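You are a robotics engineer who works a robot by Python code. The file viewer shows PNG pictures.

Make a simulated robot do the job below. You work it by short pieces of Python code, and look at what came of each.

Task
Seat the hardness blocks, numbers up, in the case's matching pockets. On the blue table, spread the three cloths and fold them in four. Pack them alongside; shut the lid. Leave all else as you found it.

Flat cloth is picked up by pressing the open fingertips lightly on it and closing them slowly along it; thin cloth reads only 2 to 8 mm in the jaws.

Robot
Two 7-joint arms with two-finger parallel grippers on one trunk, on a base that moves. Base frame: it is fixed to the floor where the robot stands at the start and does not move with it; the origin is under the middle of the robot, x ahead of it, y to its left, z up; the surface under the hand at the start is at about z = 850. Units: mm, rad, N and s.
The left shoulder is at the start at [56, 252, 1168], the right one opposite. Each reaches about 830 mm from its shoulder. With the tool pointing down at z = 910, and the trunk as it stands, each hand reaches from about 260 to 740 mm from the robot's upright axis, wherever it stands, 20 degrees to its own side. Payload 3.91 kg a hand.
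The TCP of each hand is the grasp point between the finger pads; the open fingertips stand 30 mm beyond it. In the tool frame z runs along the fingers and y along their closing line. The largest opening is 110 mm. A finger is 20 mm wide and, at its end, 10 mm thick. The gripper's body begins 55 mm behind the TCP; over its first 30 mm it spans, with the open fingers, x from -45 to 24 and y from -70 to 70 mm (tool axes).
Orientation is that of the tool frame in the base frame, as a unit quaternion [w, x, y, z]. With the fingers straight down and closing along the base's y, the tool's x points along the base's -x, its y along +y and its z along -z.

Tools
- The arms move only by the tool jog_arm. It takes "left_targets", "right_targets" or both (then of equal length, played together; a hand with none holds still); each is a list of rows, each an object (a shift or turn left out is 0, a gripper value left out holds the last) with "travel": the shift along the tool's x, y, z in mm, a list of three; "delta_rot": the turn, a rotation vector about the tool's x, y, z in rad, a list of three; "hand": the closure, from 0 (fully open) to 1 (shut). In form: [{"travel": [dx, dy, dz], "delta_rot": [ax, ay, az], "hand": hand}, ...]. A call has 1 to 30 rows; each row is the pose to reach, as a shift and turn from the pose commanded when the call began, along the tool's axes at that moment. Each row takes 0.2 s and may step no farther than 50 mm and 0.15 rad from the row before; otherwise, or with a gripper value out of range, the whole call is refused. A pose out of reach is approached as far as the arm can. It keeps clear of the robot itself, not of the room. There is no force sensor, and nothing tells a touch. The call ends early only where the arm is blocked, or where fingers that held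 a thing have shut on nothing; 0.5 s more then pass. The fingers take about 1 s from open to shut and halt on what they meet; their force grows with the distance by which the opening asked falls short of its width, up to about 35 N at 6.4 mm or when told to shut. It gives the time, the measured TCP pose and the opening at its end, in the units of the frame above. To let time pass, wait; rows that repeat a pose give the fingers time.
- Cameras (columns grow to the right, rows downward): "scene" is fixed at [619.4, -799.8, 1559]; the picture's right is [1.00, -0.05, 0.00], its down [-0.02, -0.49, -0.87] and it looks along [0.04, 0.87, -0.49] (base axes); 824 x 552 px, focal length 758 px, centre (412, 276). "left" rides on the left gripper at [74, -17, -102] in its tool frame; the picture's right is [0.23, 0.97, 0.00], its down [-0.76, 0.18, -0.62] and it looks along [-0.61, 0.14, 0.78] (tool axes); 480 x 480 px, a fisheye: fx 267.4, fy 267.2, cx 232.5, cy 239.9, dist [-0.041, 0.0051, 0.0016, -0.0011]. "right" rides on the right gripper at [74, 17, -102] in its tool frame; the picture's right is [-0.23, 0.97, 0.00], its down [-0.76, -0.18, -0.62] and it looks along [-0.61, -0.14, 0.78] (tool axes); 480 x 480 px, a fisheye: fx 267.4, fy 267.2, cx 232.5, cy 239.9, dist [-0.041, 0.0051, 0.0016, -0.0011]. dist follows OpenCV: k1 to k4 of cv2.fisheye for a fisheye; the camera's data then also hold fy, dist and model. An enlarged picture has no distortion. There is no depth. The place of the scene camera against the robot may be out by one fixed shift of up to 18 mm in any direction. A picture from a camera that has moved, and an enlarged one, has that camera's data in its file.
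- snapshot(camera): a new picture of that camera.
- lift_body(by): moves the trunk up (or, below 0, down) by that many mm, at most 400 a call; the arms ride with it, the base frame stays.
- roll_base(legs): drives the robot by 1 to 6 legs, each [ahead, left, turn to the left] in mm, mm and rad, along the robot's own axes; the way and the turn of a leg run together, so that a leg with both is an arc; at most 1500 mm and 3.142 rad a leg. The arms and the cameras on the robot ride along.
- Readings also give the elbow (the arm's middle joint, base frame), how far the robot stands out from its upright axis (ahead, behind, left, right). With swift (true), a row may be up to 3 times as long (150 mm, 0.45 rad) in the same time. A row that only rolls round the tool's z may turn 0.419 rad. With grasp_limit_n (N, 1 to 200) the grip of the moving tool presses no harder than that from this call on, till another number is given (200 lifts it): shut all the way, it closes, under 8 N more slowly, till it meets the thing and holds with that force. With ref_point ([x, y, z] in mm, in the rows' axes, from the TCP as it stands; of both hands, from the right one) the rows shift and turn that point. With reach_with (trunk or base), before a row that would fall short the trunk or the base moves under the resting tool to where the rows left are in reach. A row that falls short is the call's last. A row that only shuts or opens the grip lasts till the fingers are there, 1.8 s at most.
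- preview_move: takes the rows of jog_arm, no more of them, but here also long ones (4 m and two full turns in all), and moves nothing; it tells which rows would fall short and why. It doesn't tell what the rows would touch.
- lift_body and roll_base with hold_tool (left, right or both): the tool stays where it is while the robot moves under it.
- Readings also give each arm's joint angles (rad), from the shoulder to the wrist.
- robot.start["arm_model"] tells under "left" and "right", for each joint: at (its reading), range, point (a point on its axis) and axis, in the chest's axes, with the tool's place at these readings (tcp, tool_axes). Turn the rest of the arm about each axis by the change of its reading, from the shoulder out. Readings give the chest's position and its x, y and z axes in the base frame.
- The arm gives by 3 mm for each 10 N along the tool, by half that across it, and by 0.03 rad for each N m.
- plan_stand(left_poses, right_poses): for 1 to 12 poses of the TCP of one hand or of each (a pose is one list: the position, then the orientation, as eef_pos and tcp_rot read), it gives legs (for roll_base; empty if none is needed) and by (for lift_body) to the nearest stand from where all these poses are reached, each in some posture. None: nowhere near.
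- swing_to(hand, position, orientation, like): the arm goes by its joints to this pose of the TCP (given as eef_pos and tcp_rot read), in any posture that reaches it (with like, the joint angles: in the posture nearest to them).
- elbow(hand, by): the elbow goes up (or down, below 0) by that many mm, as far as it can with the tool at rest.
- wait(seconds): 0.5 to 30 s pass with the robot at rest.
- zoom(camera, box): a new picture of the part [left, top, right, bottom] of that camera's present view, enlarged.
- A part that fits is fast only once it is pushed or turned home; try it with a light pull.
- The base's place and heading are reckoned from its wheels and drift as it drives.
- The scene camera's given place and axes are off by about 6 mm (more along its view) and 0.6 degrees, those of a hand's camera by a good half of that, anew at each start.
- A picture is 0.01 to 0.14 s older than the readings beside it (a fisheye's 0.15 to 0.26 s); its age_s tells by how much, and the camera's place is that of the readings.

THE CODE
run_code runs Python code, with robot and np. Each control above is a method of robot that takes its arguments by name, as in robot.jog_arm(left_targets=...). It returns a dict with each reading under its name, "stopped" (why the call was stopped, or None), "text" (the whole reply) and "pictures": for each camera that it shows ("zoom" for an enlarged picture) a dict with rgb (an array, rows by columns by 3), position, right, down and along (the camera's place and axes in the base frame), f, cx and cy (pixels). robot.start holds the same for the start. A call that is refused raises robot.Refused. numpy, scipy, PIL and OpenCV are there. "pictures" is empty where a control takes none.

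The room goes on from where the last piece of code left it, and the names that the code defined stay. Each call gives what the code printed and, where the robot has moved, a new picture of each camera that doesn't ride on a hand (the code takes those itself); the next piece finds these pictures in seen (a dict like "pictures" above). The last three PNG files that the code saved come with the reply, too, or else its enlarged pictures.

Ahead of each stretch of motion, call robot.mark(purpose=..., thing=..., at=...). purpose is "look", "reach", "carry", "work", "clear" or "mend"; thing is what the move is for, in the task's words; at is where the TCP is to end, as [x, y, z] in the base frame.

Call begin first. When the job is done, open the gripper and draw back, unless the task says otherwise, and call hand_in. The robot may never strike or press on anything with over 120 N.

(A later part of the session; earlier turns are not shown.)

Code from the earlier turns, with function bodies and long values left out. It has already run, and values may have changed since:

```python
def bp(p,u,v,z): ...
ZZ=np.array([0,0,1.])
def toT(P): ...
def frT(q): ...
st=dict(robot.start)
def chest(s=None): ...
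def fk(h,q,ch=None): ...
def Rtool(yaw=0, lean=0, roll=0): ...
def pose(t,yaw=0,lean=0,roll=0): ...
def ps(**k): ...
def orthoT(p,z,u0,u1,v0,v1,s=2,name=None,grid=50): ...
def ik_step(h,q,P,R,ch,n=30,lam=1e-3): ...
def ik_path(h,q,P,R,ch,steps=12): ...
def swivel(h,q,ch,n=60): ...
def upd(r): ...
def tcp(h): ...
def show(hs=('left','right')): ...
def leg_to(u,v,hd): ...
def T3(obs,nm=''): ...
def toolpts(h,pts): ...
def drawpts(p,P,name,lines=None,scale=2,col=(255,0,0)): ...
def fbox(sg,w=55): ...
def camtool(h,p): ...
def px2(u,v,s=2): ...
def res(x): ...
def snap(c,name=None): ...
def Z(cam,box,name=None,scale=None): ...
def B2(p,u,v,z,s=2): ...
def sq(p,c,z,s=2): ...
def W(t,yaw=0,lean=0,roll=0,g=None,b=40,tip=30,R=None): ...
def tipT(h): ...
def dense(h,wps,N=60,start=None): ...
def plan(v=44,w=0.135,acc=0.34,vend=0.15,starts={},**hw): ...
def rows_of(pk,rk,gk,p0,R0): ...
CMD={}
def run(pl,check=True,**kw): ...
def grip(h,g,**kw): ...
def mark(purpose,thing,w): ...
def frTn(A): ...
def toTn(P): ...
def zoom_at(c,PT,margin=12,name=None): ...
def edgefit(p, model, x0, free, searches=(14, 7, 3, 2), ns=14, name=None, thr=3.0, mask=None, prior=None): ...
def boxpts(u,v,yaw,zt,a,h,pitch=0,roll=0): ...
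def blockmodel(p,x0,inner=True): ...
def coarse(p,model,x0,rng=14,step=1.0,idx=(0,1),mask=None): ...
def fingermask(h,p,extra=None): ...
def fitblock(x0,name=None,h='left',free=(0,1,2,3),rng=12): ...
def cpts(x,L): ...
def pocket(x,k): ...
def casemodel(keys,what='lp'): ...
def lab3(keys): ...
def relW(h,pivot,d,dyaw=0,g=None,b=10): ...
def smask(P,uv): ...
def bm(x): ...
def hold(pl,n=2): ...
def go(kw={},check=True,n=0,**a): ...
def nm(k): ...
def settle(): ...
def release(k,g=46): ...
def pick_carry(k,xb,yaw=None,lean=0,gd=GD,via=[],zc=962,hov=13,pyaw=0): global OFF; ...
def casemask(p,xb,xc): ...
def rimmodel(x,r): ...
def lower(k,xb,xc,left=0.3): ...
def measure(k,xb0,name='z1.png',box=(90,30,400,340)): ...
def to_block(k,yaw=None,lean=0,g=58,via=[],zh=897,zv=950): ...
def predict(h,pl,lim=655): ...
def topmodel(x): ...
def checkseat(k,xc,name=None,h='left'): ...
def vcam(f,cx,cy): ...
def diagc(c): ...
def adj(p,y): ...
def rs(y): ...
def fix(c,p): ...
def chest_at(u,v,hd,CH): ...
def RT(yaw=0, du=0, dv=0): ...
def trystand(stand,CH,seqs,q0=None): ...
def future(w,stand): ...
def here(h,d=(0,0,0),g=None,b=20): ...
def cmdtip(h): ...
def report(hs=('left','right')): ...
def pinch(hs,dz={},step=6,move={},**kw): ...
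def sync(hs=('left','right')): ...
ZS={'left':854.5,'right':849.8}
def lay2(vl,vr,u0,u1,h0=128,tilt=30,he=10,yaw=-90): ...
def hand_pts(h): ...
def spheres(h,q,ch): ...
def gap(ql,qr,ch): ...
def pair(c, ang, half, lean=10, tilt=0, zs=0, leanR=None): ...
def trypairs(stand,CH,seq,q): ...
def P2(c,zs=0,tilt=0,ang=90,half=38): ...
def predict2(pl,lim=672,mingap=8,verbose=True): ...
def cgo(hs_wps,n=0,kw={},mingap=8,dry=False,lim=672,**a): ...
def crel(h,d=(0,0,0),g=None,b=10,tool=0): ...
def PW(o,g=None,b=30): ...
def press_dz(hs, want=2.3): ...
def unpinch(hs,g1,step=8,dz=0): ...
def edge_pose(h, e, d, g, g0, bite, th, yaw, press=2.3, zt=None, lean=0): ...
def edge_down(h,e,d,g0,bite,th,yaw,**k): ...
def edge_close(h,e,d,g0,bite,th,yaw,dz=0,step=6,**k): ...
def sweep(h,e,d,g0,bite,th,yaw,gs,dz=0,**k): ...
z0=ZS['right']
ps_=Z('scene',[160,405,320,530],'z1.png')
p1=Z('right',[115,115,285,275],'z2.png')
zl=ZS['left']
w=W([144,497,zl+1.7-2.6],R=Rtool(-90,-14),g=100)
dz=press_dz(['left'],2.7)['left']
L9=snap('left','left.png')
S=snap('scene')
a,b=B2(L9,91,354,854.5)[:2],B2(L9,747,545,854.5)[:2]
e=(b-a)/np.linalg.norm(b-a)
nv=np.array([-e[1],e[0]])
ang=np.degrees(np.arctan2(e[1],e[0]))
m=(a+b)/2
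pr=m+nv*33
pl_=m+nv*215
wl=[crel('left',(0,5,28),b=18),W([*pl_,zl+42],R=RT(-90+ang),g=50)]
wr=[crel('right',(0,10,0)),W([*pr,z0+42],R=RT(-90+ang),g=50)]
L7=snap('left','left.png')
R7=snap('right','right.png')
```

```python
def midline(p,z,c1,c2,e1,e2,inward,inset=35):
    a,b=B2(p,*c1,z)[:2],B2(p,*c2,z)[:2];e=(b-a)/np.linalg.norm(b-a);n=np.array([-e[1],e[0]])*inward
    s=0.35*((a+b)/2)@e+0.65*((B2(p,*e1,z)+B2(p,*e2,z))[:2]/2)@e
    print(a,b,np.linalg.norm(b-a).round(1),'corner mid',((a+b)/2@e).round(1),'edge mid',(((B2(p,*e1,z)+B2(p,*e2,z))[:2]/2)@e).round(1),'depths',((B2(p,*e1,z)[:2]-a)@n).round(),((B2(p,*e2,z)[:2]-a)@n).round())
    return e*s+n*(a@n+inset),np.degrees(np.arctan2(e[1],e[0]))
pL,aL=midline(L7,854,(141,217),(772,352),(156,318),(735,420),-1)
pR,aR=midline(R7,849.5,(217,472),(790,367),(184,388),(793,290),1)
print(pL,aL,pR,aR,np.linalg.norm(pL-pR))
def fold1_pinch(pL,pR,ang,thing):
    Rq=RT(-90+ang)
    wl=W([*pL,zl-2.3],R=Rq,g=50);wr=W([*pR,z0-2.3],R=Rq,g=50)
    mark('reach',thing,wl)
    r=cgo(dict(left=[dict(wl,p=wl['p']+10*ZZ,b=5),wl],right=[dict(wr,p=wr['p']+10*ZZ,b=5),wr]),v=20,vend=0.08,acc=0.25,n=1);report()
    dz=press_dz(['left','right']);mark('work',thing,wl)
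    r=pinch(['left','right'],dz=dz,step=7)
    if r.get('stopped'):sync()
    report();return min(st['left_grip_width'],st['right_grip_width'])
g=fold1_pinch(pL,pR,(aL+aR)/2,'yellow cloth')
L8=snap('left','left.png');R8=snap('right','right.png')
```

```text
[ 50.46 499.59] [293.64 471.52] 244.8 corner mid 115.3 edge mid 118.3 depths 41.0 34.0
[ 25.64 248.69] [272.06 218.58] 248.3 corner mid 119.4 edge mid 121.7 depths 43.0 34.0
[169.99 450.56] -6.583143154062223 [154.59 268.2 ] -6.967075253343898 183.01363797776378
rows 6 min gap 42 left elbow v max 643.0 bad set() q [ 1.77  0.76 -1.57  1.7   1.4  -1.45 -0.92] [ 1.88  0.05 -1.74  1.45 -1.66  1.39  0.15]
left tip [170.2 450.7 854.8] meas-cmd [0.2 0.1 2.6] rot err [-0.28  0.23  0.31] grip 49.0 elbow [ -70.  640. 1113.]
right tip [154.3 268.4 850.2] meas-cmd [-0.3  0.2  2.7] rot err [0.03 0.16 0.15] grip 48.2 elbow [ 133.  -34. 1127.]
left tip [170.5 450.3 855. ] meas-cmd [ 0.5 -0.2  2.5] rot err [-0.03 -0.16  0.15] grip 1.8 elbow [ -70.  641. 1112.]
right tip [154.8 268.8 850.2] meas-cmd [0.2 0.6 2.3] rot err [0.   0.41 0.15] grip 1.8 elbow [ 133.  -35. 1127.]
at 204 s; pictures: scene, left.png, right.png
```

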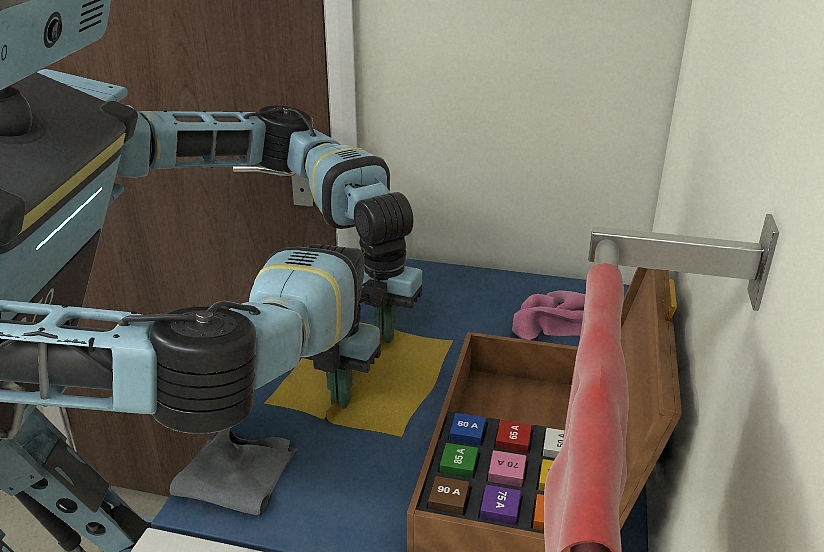

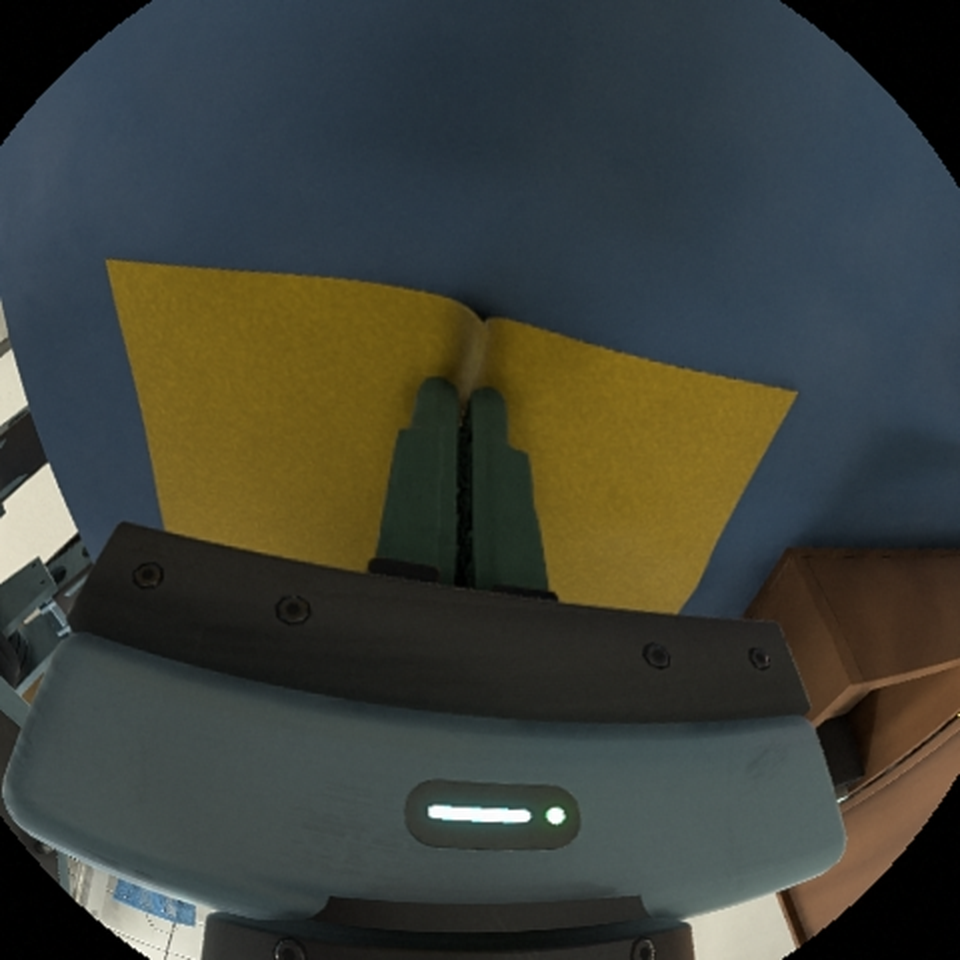

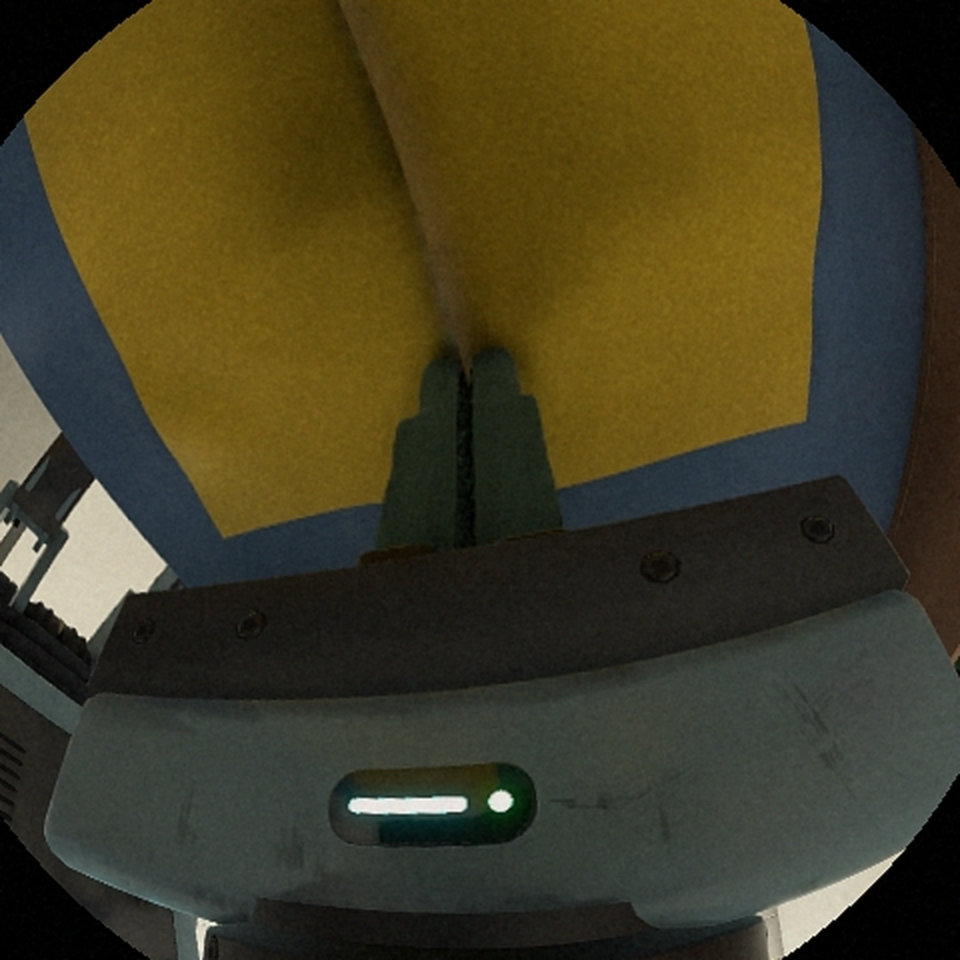

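```python
sep=np.linalg.norm(pL-pR)-1;Rq=CMD['left'][1]
vr=64;vl=vr+sep
wl=[W([pL[0]+2,pL[1]-2,zl+95],R=Rq,b=50),W([240,vl+90,zl+146],R=RT(-92),b=60),W([290,vl,zl+142],R=RT(-90))]
wr=[W([pR[0]+2,pR[1]-1,z0+95],R=Rq,b=50),W([235,vr+90,z0+146],R=RT(-92),b=60),W([290,vr,z0+142],R=RT(-90))]
mark('work','yellow cloth',W([168,vl,zl+10],R=RT(-90,30)))
r=cgo(dict(left=wl,right=wr),v=28,n=2);report()
ps_=Z('scene',[300,300,520,540],'z1.png')
assert min(st['left_grip_width'],st['right_grip_width'])>1.2
o=lay2(vl,vr,291,166,h0=127)
r=cgo(o,v=20);report()
ps_=Z('scene',[230,350,480,552],'z2.png')
```

```text
rows 15 min gap 42 left elbow v max 642.0 bad set() q [ 2.02  0.04 -1.47  0.98  1.55 -1.68 -0.82] [ 2.08  0.55 -1.59  1.48 -1.49  1.61 -0.45]
left tip [289.8 245.6 995.5] meas-cmd [-0.2 -0.4 -1. ] rot err [ 0.12  0.23 -0.17] grip 1.9 elbow [  48.  433. 1185.]
right tip [290.1  63.4 991.5] meas-cmd [ 0.1 -0.6 -0.3] rot err [-0.02 -0.16  0.25] grip 1.8 elbow [ 130. -199. 1196.]
rows 13 min gap 42 left elbow v max 546.0 bad set() q [ 1.81  0.4  -1.76  2.05  0.78 -1.41  0.01] [ 1.87  0.64 -1.88  2.28 -2.39  1.53  0.37]
left tip [165.9 246.3 864. ] meas-cmd [-0.1  0.3 -0.5] rot err [0.29 0.21 0.05] grip 1.9 elbow [   6.  546. 1109.]
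right tip [166.   64.6 859.8] meas-cmd [-0.   0.6 -0. ] rot err [-0.14  0.14  0.22] grip 1.8 elbow [ 119. -227. 1129.]
at 210 s; pictures: scene, z1.png, z2.png
```

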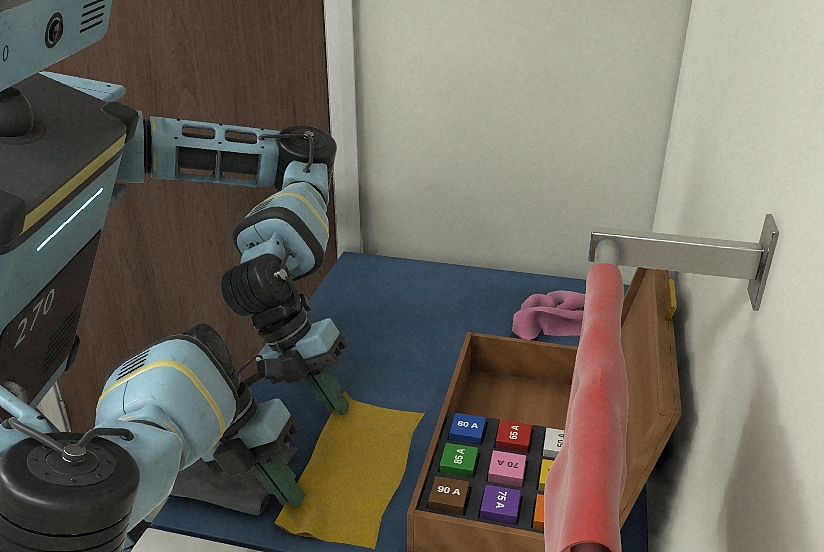

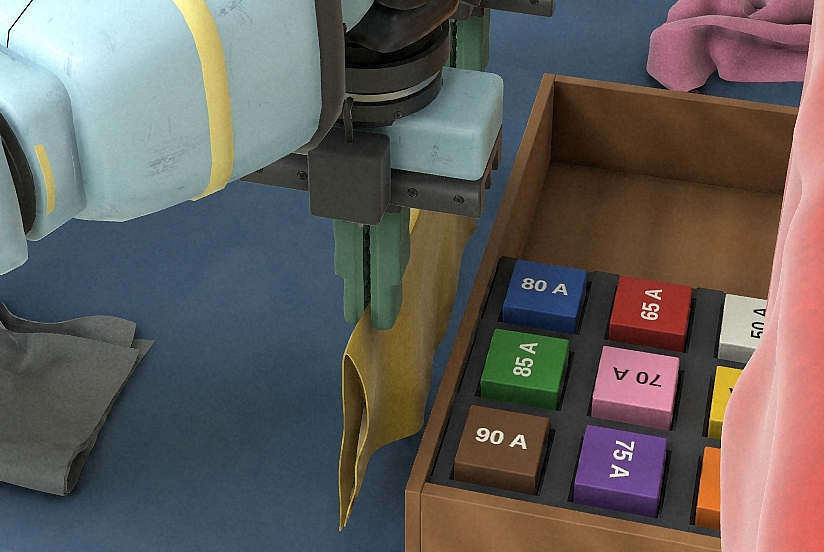

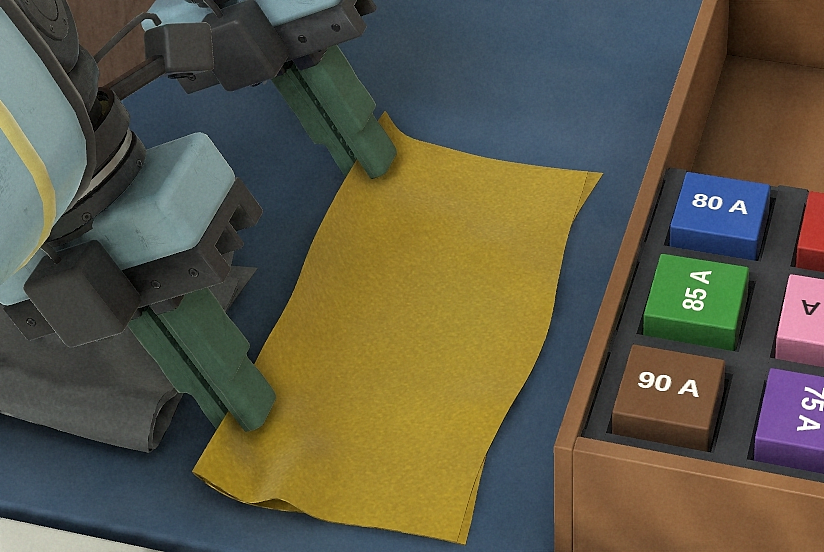

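```python
def open_both(hs=('left','right'),g=14):
    return run({h:(np.array([CMD[h][0]+2*ZZ]*3),np.array([CMD[h][1]]*3),np.array([12.,g,g]),*CMD[h]) for h in hs},check=False)
mark('clear','yellow cloth',frT([215,470,1030]))
r=open_both()
w=edge_pose('right',(212,276),(0,-1),48,48,40,0.8,0);w['p']=w['p']+34*ZZ
wl=[crel('left',(-8,0,35),g=24,b=20),W([190,400,990],R=RT(-60,20),g=50,b=60),W([235,480,1000],R=Rtool(-10,20),g=60)]
wr=[crel('right',(-8,0,35),g=24,b=20),W([190,160,z0+70],R=RT(-50,12),g=40,b=60),w]
r=cgo(dict(left=wl,right=wr),v=40);settle();report()
R9=snap('right','right.png');L9=snap('left','left.png');b=orthoT(R9,851,100,360,0,340,3,'o2.png',20)
```

```text
rows 16 min gap 42 left elbow v max 663.0 bad set() q [ 1.94  0.87 -1.39  1.75  1.39 -1.42  0.52] [ 1.96  0.04 -1.74  1.27 -1.55  1.42 -1.73]
left tip [235.3 480.3 999.9] meas-cmd [ 0.3  0.3 -0.1] rot err [-0.12  0.25  0.02] grip 57.8 elbow [ -92.  662. 1158.]
right tip [211.8 260.3 880.8] meas-cmd [-0.2  0.3 -0. ] rot err [-0.14 -0.    0.14] grip 46.8 elbow [ 134.  -31. 1149.]
at 215 s; pictures: scene, right.png, left.png, o2.png
```

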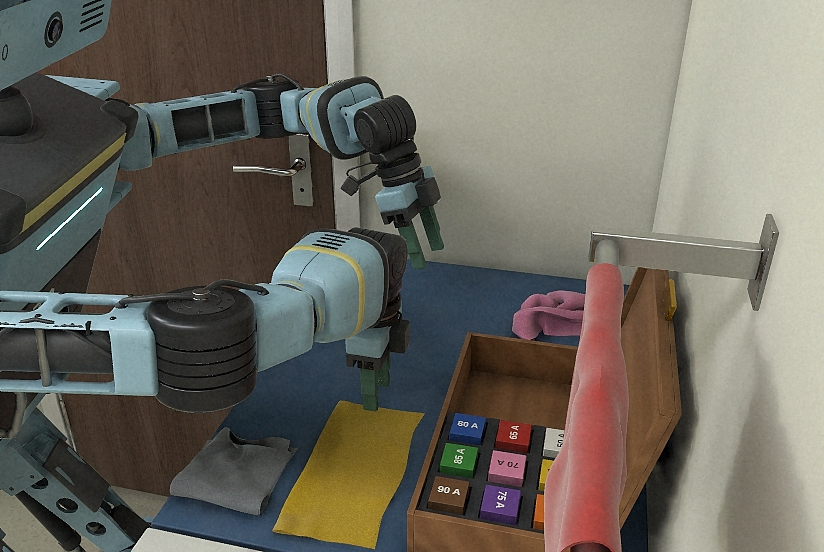

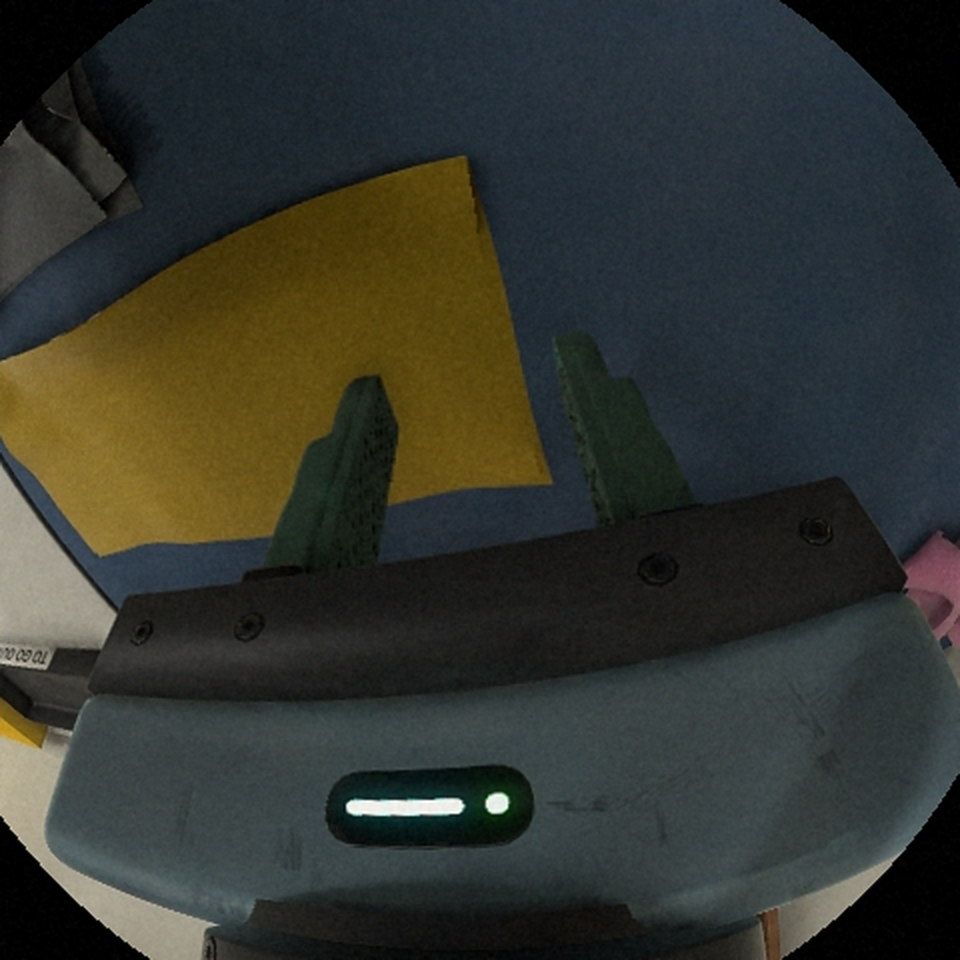

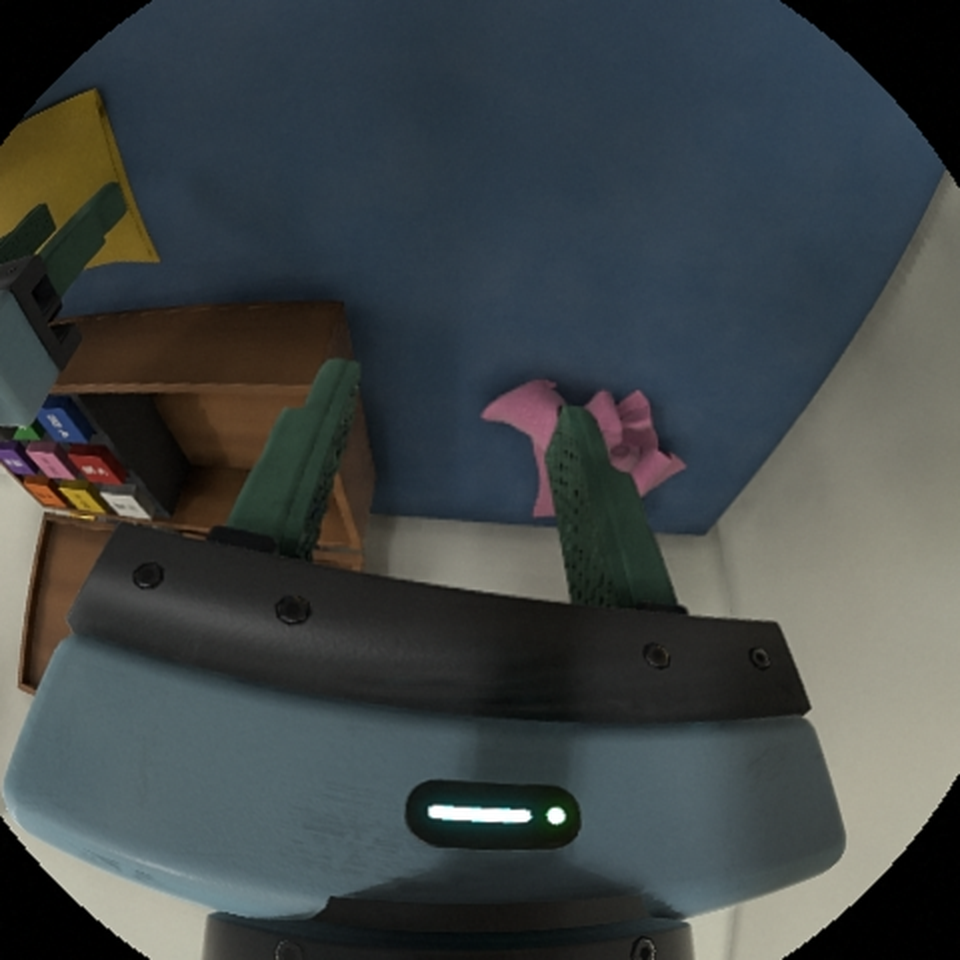

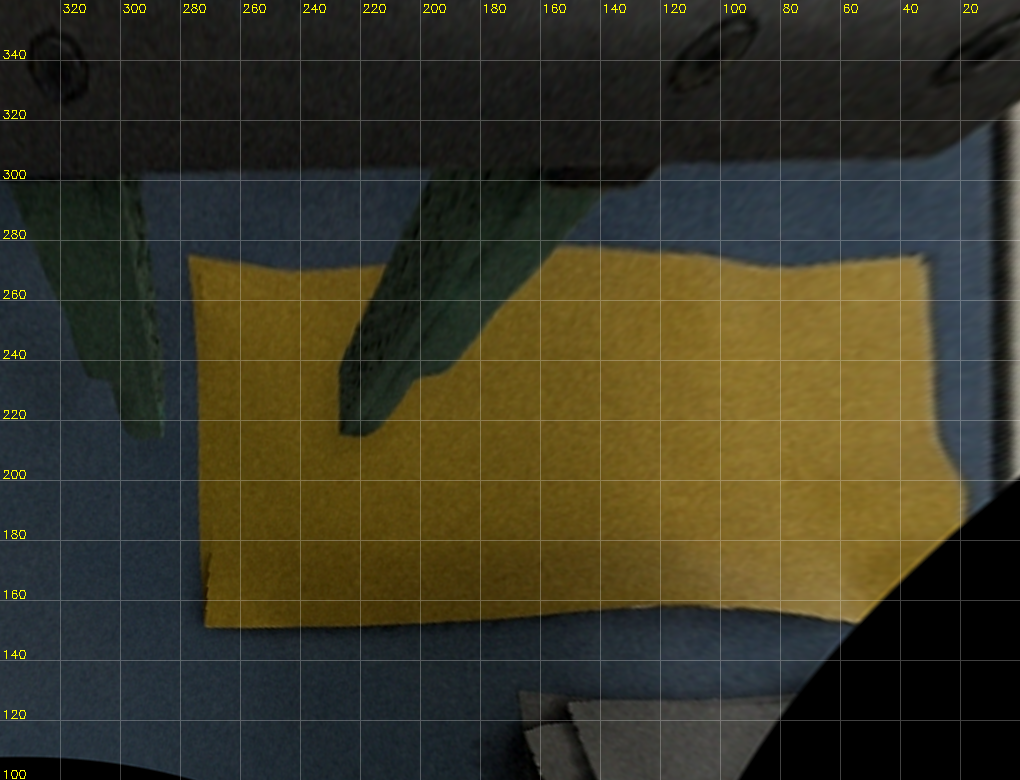

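```python
EA=('right',(212,274),(0,-1),44,37,0.8,0)
w=edge_pose('right',(212,274),(0,-1),44,44,37,0.8,0,press=4.5)
mark('reach','yellow cloth',w)
r=cgo({'right':[dict(w,p=w['p']+13*ZZ,b=4),w]},v=18,vend=0.08,acc=0.25,n=1);report(['right'])
dz=press_dz(['right'],4.7)['right'];print(dz)
mark('work','yellow cloth',edge_pose('right',(212,274),(0,-1),4,44,37,0.8,0))
r=sweep(*EA,gs=[40,36,32,28,24,20,20],press=4.5,dz=dz)
ps_=Z('scene',[320,370,440,450],'z1.png')
p1=Z('right',[150,70,330,270],'z2.png')
```

```text
rows 6 min gap 94 left elbow v max 662.0 bad set() q [ 1.92  0.86 -1.36  1.74  1.38 -1.43  0.51] [ 1.89  0.03 -1.76  1.24 -1.6   1.38 -1.74]
right tip [212.2 258.9 849.8] meas-cmd [ 0.2 -0.1  5.2] rot err [ 0.11 -0.05  0.14] grip 44.0 elbow [ 132.  -28. 1132.]
0.4560574377037936
right tip [212.6 249.5 850. ] meas-cmd [0.6 2.5 5. ] rot err [-0.45 -0.33  0.14] grip 18.0 elbow [ 134.  -36. 1134.]
at 218 s; pictures: scene, z1.png, z2.png
```

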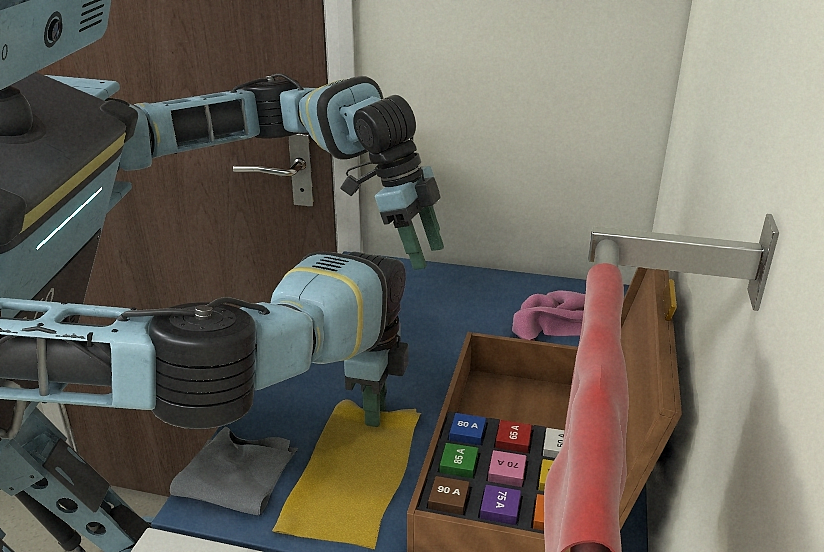

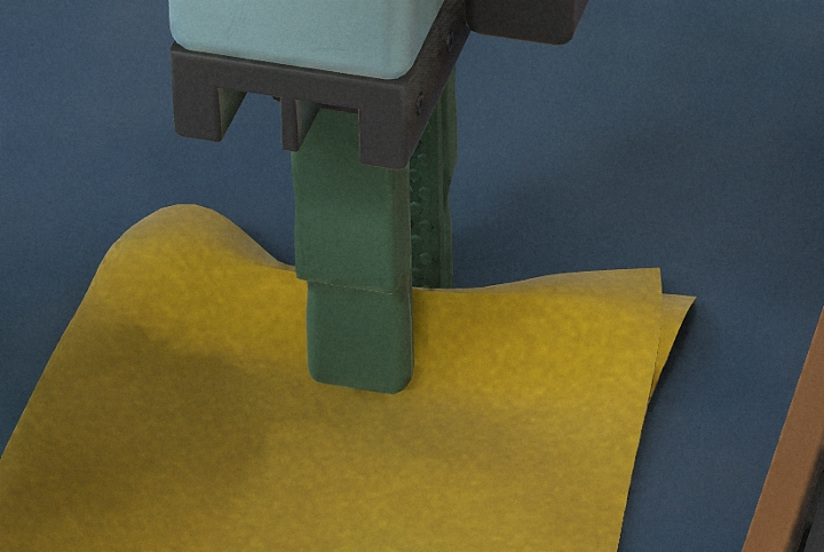

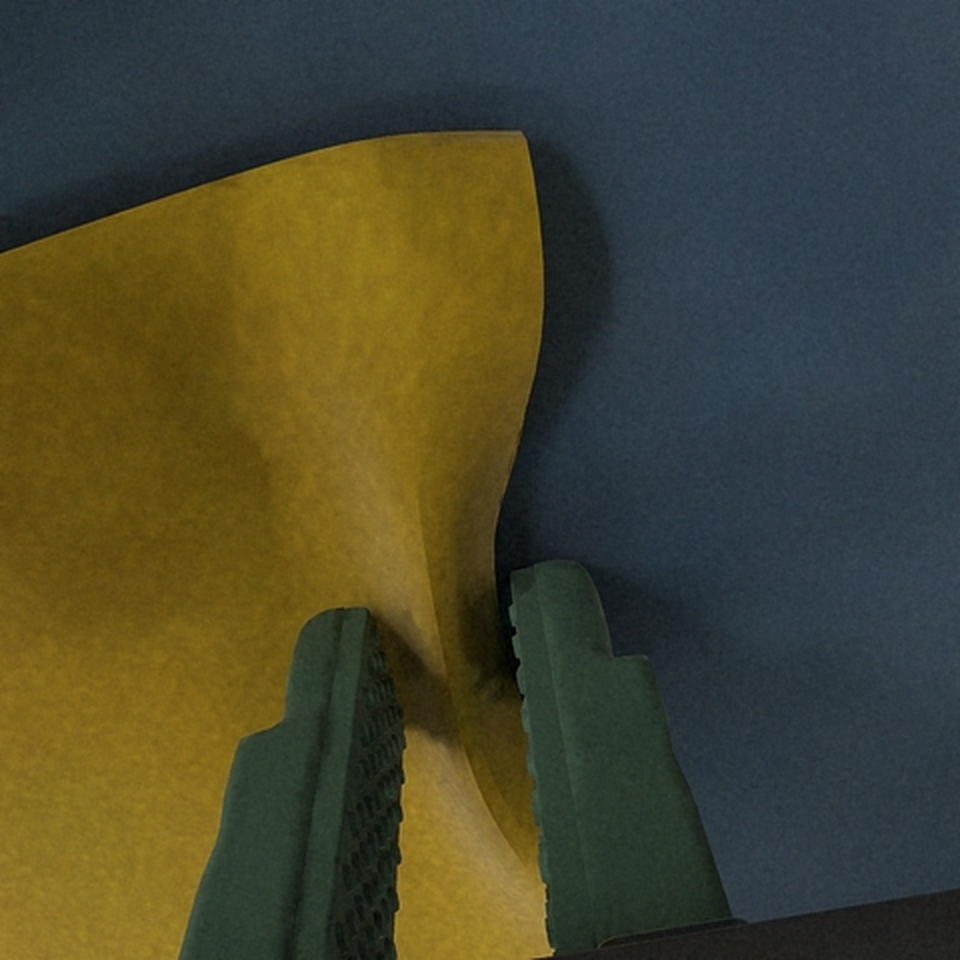

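```python
r=sweep(*EA,gs=[13,0,0],press=4.0,dz=dz)
ps_=Z('scene',[320,370,440,450],'z1.png')
R9=snap('right','right.png')
```

```text
right tip [212.3 242.9 850.4] meas-cmd [0.3 3.9 5.1] rot err [-0.79 -0.28  0.03] grip 6.5 elbow [ 136.  -45. 1134.]
at 219 s; pictures: scene, z1.png, right.png
```

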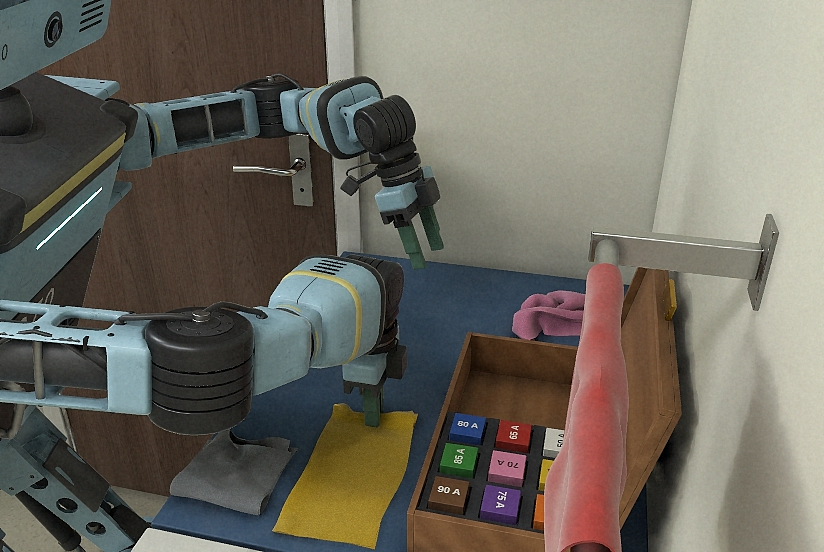

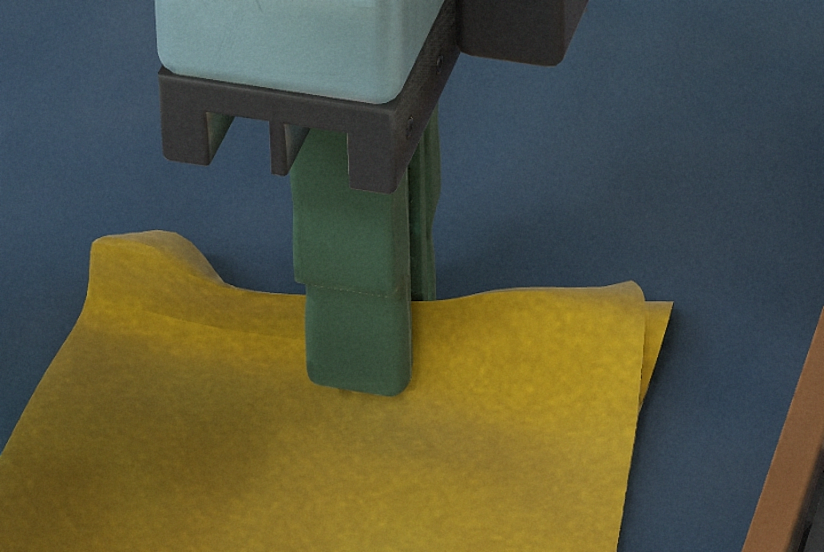

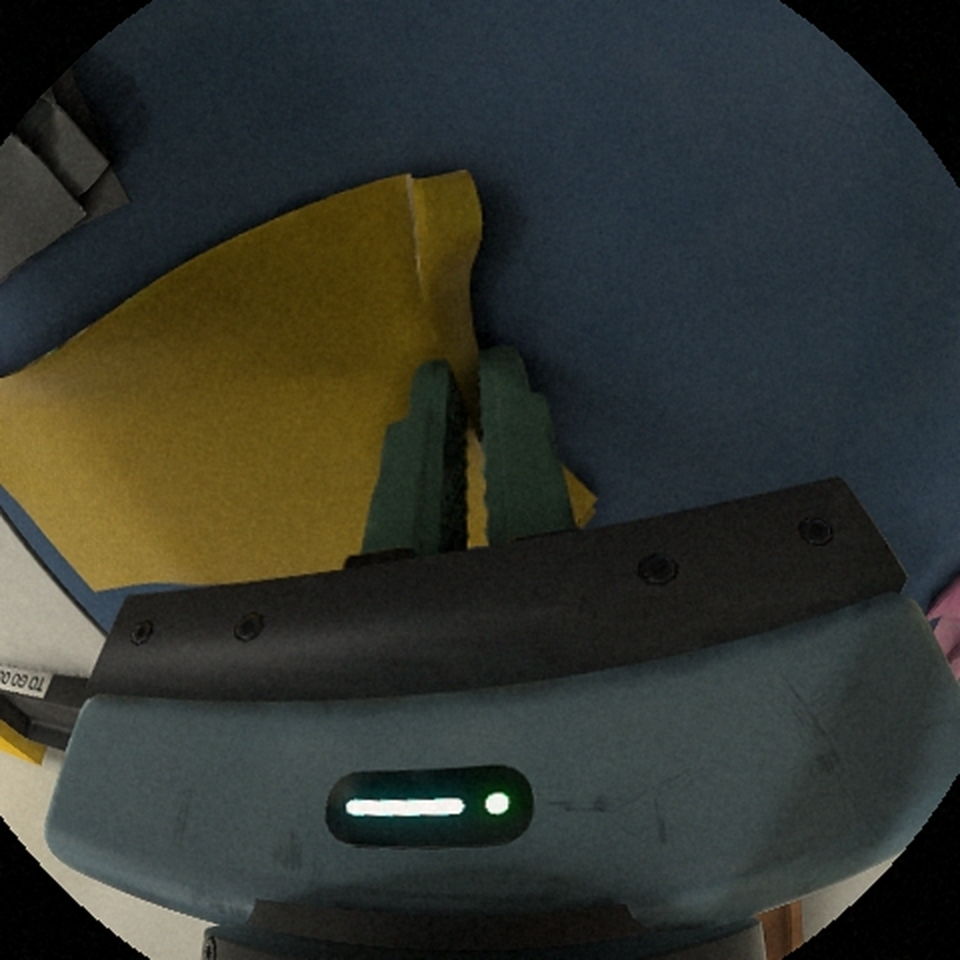

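```python
r=run({'right':(np.array([CMD['right'][0]+z*ZZ for z in(3,6,9)]),np.array([CMD['right'][1]]*3),np.zeros(3),*CMD['right'])},check=False)
print(st['right_grip_width'])
wr=[W([212,215,z0+58],R=RT(0,0,2),b=30),W([212,151,z0+84],R=RT(0,0,12),b=30)]
mark('work','yellow cloth',W([212,58,z0+15],R=RT(0,0,32)))
assert st['right_grip_width']>2.4
wr+=[W([212,96,z0+58],R=RT(0,0,24),b=30),W([212,58,z0+15],R=RT(0,0,32))]
r=cgo(dict(right=wr),v=20);settle();report(['right'])
R9=snap('right','right.png');ps_=Z('scene',[250,420,430,552],'z1.png')
```

```text
6.4
rows 16 min gap 116 left elbow v max 662.0 bad set() q [ 1.92  0.86 -1.36  1.74  1.38 -1.43  0.51] [ 1.71  0.96 -1.58  1.9  -1.51  0.9  -2.12]
right tip [212.1  58.1 864.5] meas-cmd [ 0.1  0.1 -0.3] rot err [-0.27  0.12  0.04] grip 6.1 elbow [  59. -321. 1109.]
at 224 s; pictures: scene, right.png, z1.png
```

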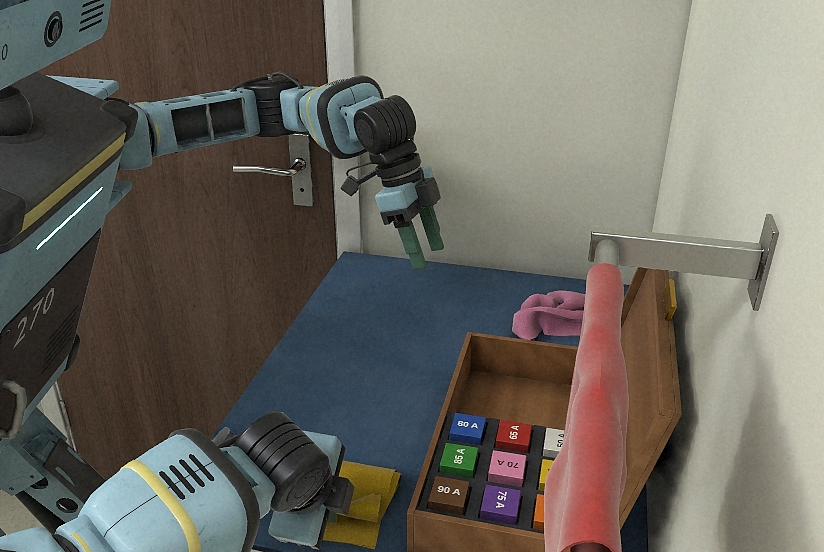

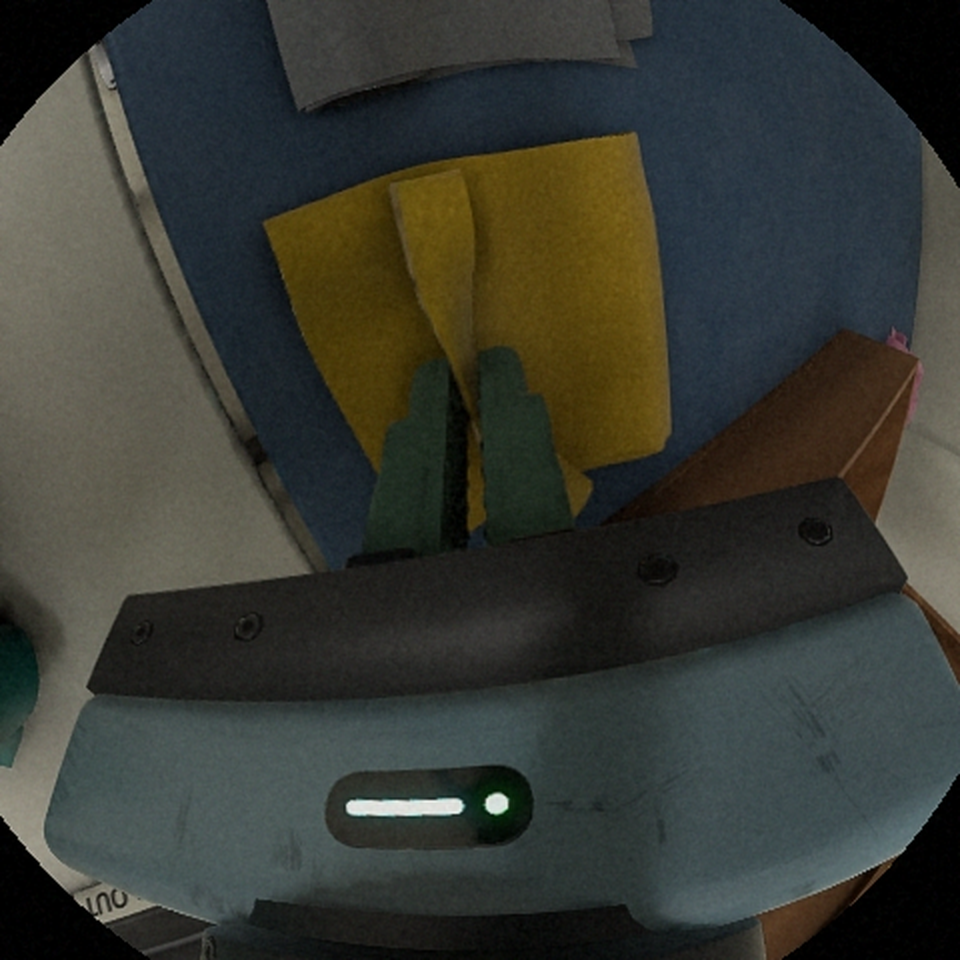

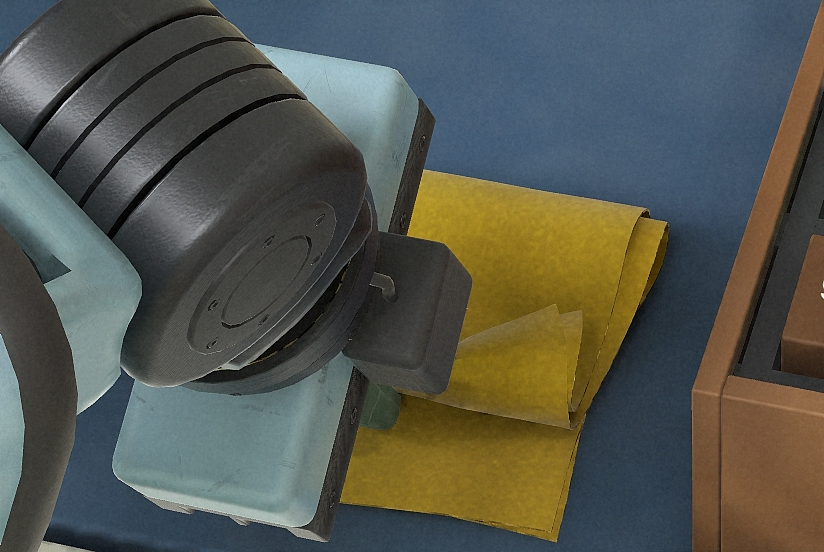

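```python
def let_go(h,thing,end):
    mark('clear',thing,end);gs=np.array([13.,20,27,27]);d=[0.5,2,3.5,3.5]
    return run({h:(np.array([CMD[h][0]+x*ZZ for x in d]),np.array([CMD[h][1]]*4),gs,*CMD[h])},check=False)
let_go('right','yellow cloth',frT([200,20,1010]))
wr=[W([212,38,z0+15],R=RT(0,0,26),b=10),W([212,8,z0+14],R=RT(0,0,18),b=12),W([205,10,z0+70],R=RT(-10,0,8),b=30),W([185,50,z0+125],R=RT(-30),g=50)]
r=cgo(dict(right=wr),v=26);settle();report(['right'])
R9=snap('right','right.png');ps_=Z('scene',[250,420,430,552],'z1.png')
```

```text
rows 10 min gap 293 left elbow v max 663.0 bad set() q [ 1.93  0.87 -1.38  1.75  1.39 -1.42  0.52] [ 2.11  0.71 -1.64  1.96 -1.48  1.55 -1.19]
right tip [184.6  49.6 974.9] meas-cmd [-0.4 -0.4  0.1] rot err [-0.15 -0.06  0.03] grip 48.2 elbow [ 110. -251. 1197.]
at 228 s; pictures: scene, right.png, z1.png
```

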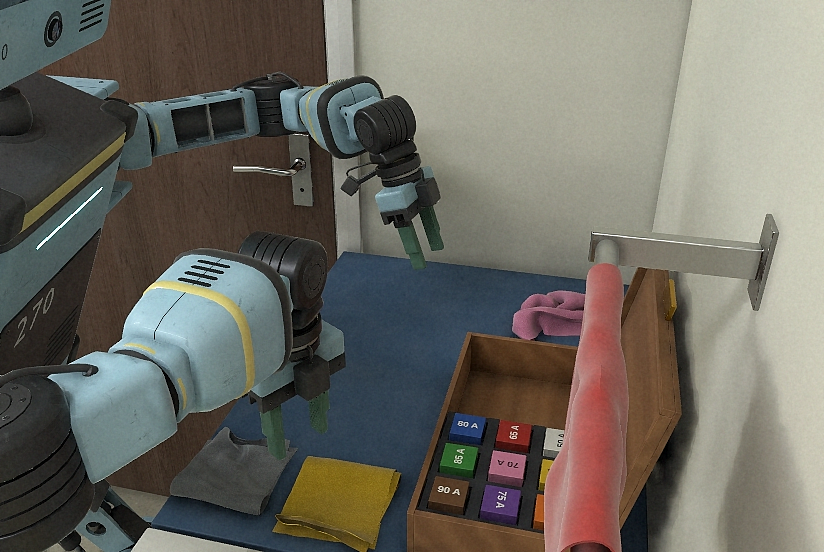

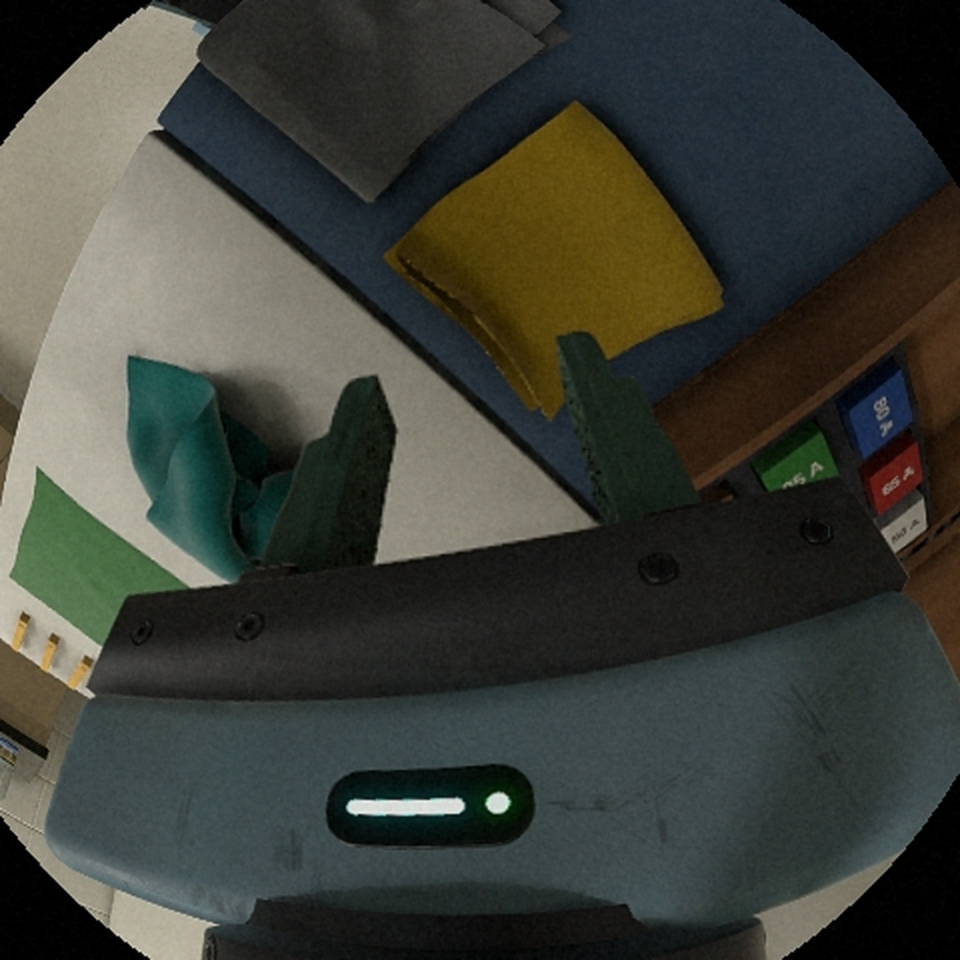

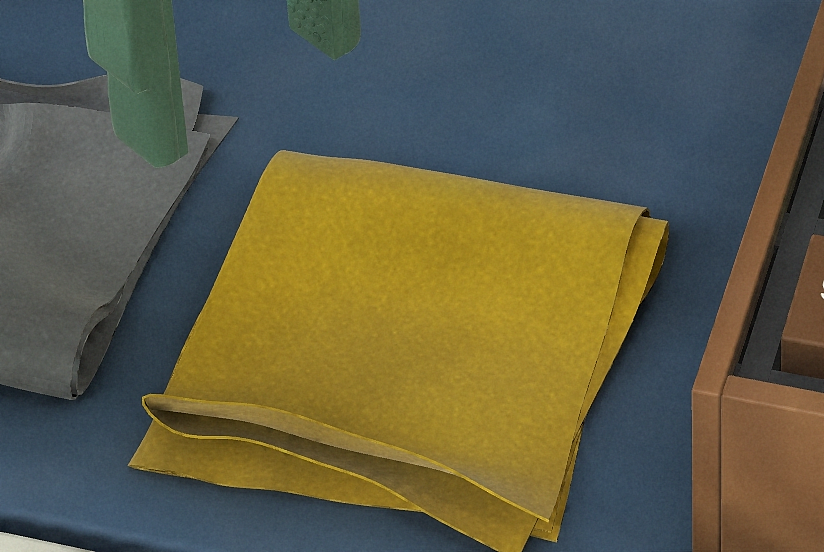

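```python
p1=Z('right',[180,40,370,230],'z2.png')
p2=Z('left',[230,170,360,280],'z3.png')
s2=Z('scene',[490,270,610,350],'z1.png')
```

```text
at 228 s; pictures: z2.png, z3.png, z1.png
```

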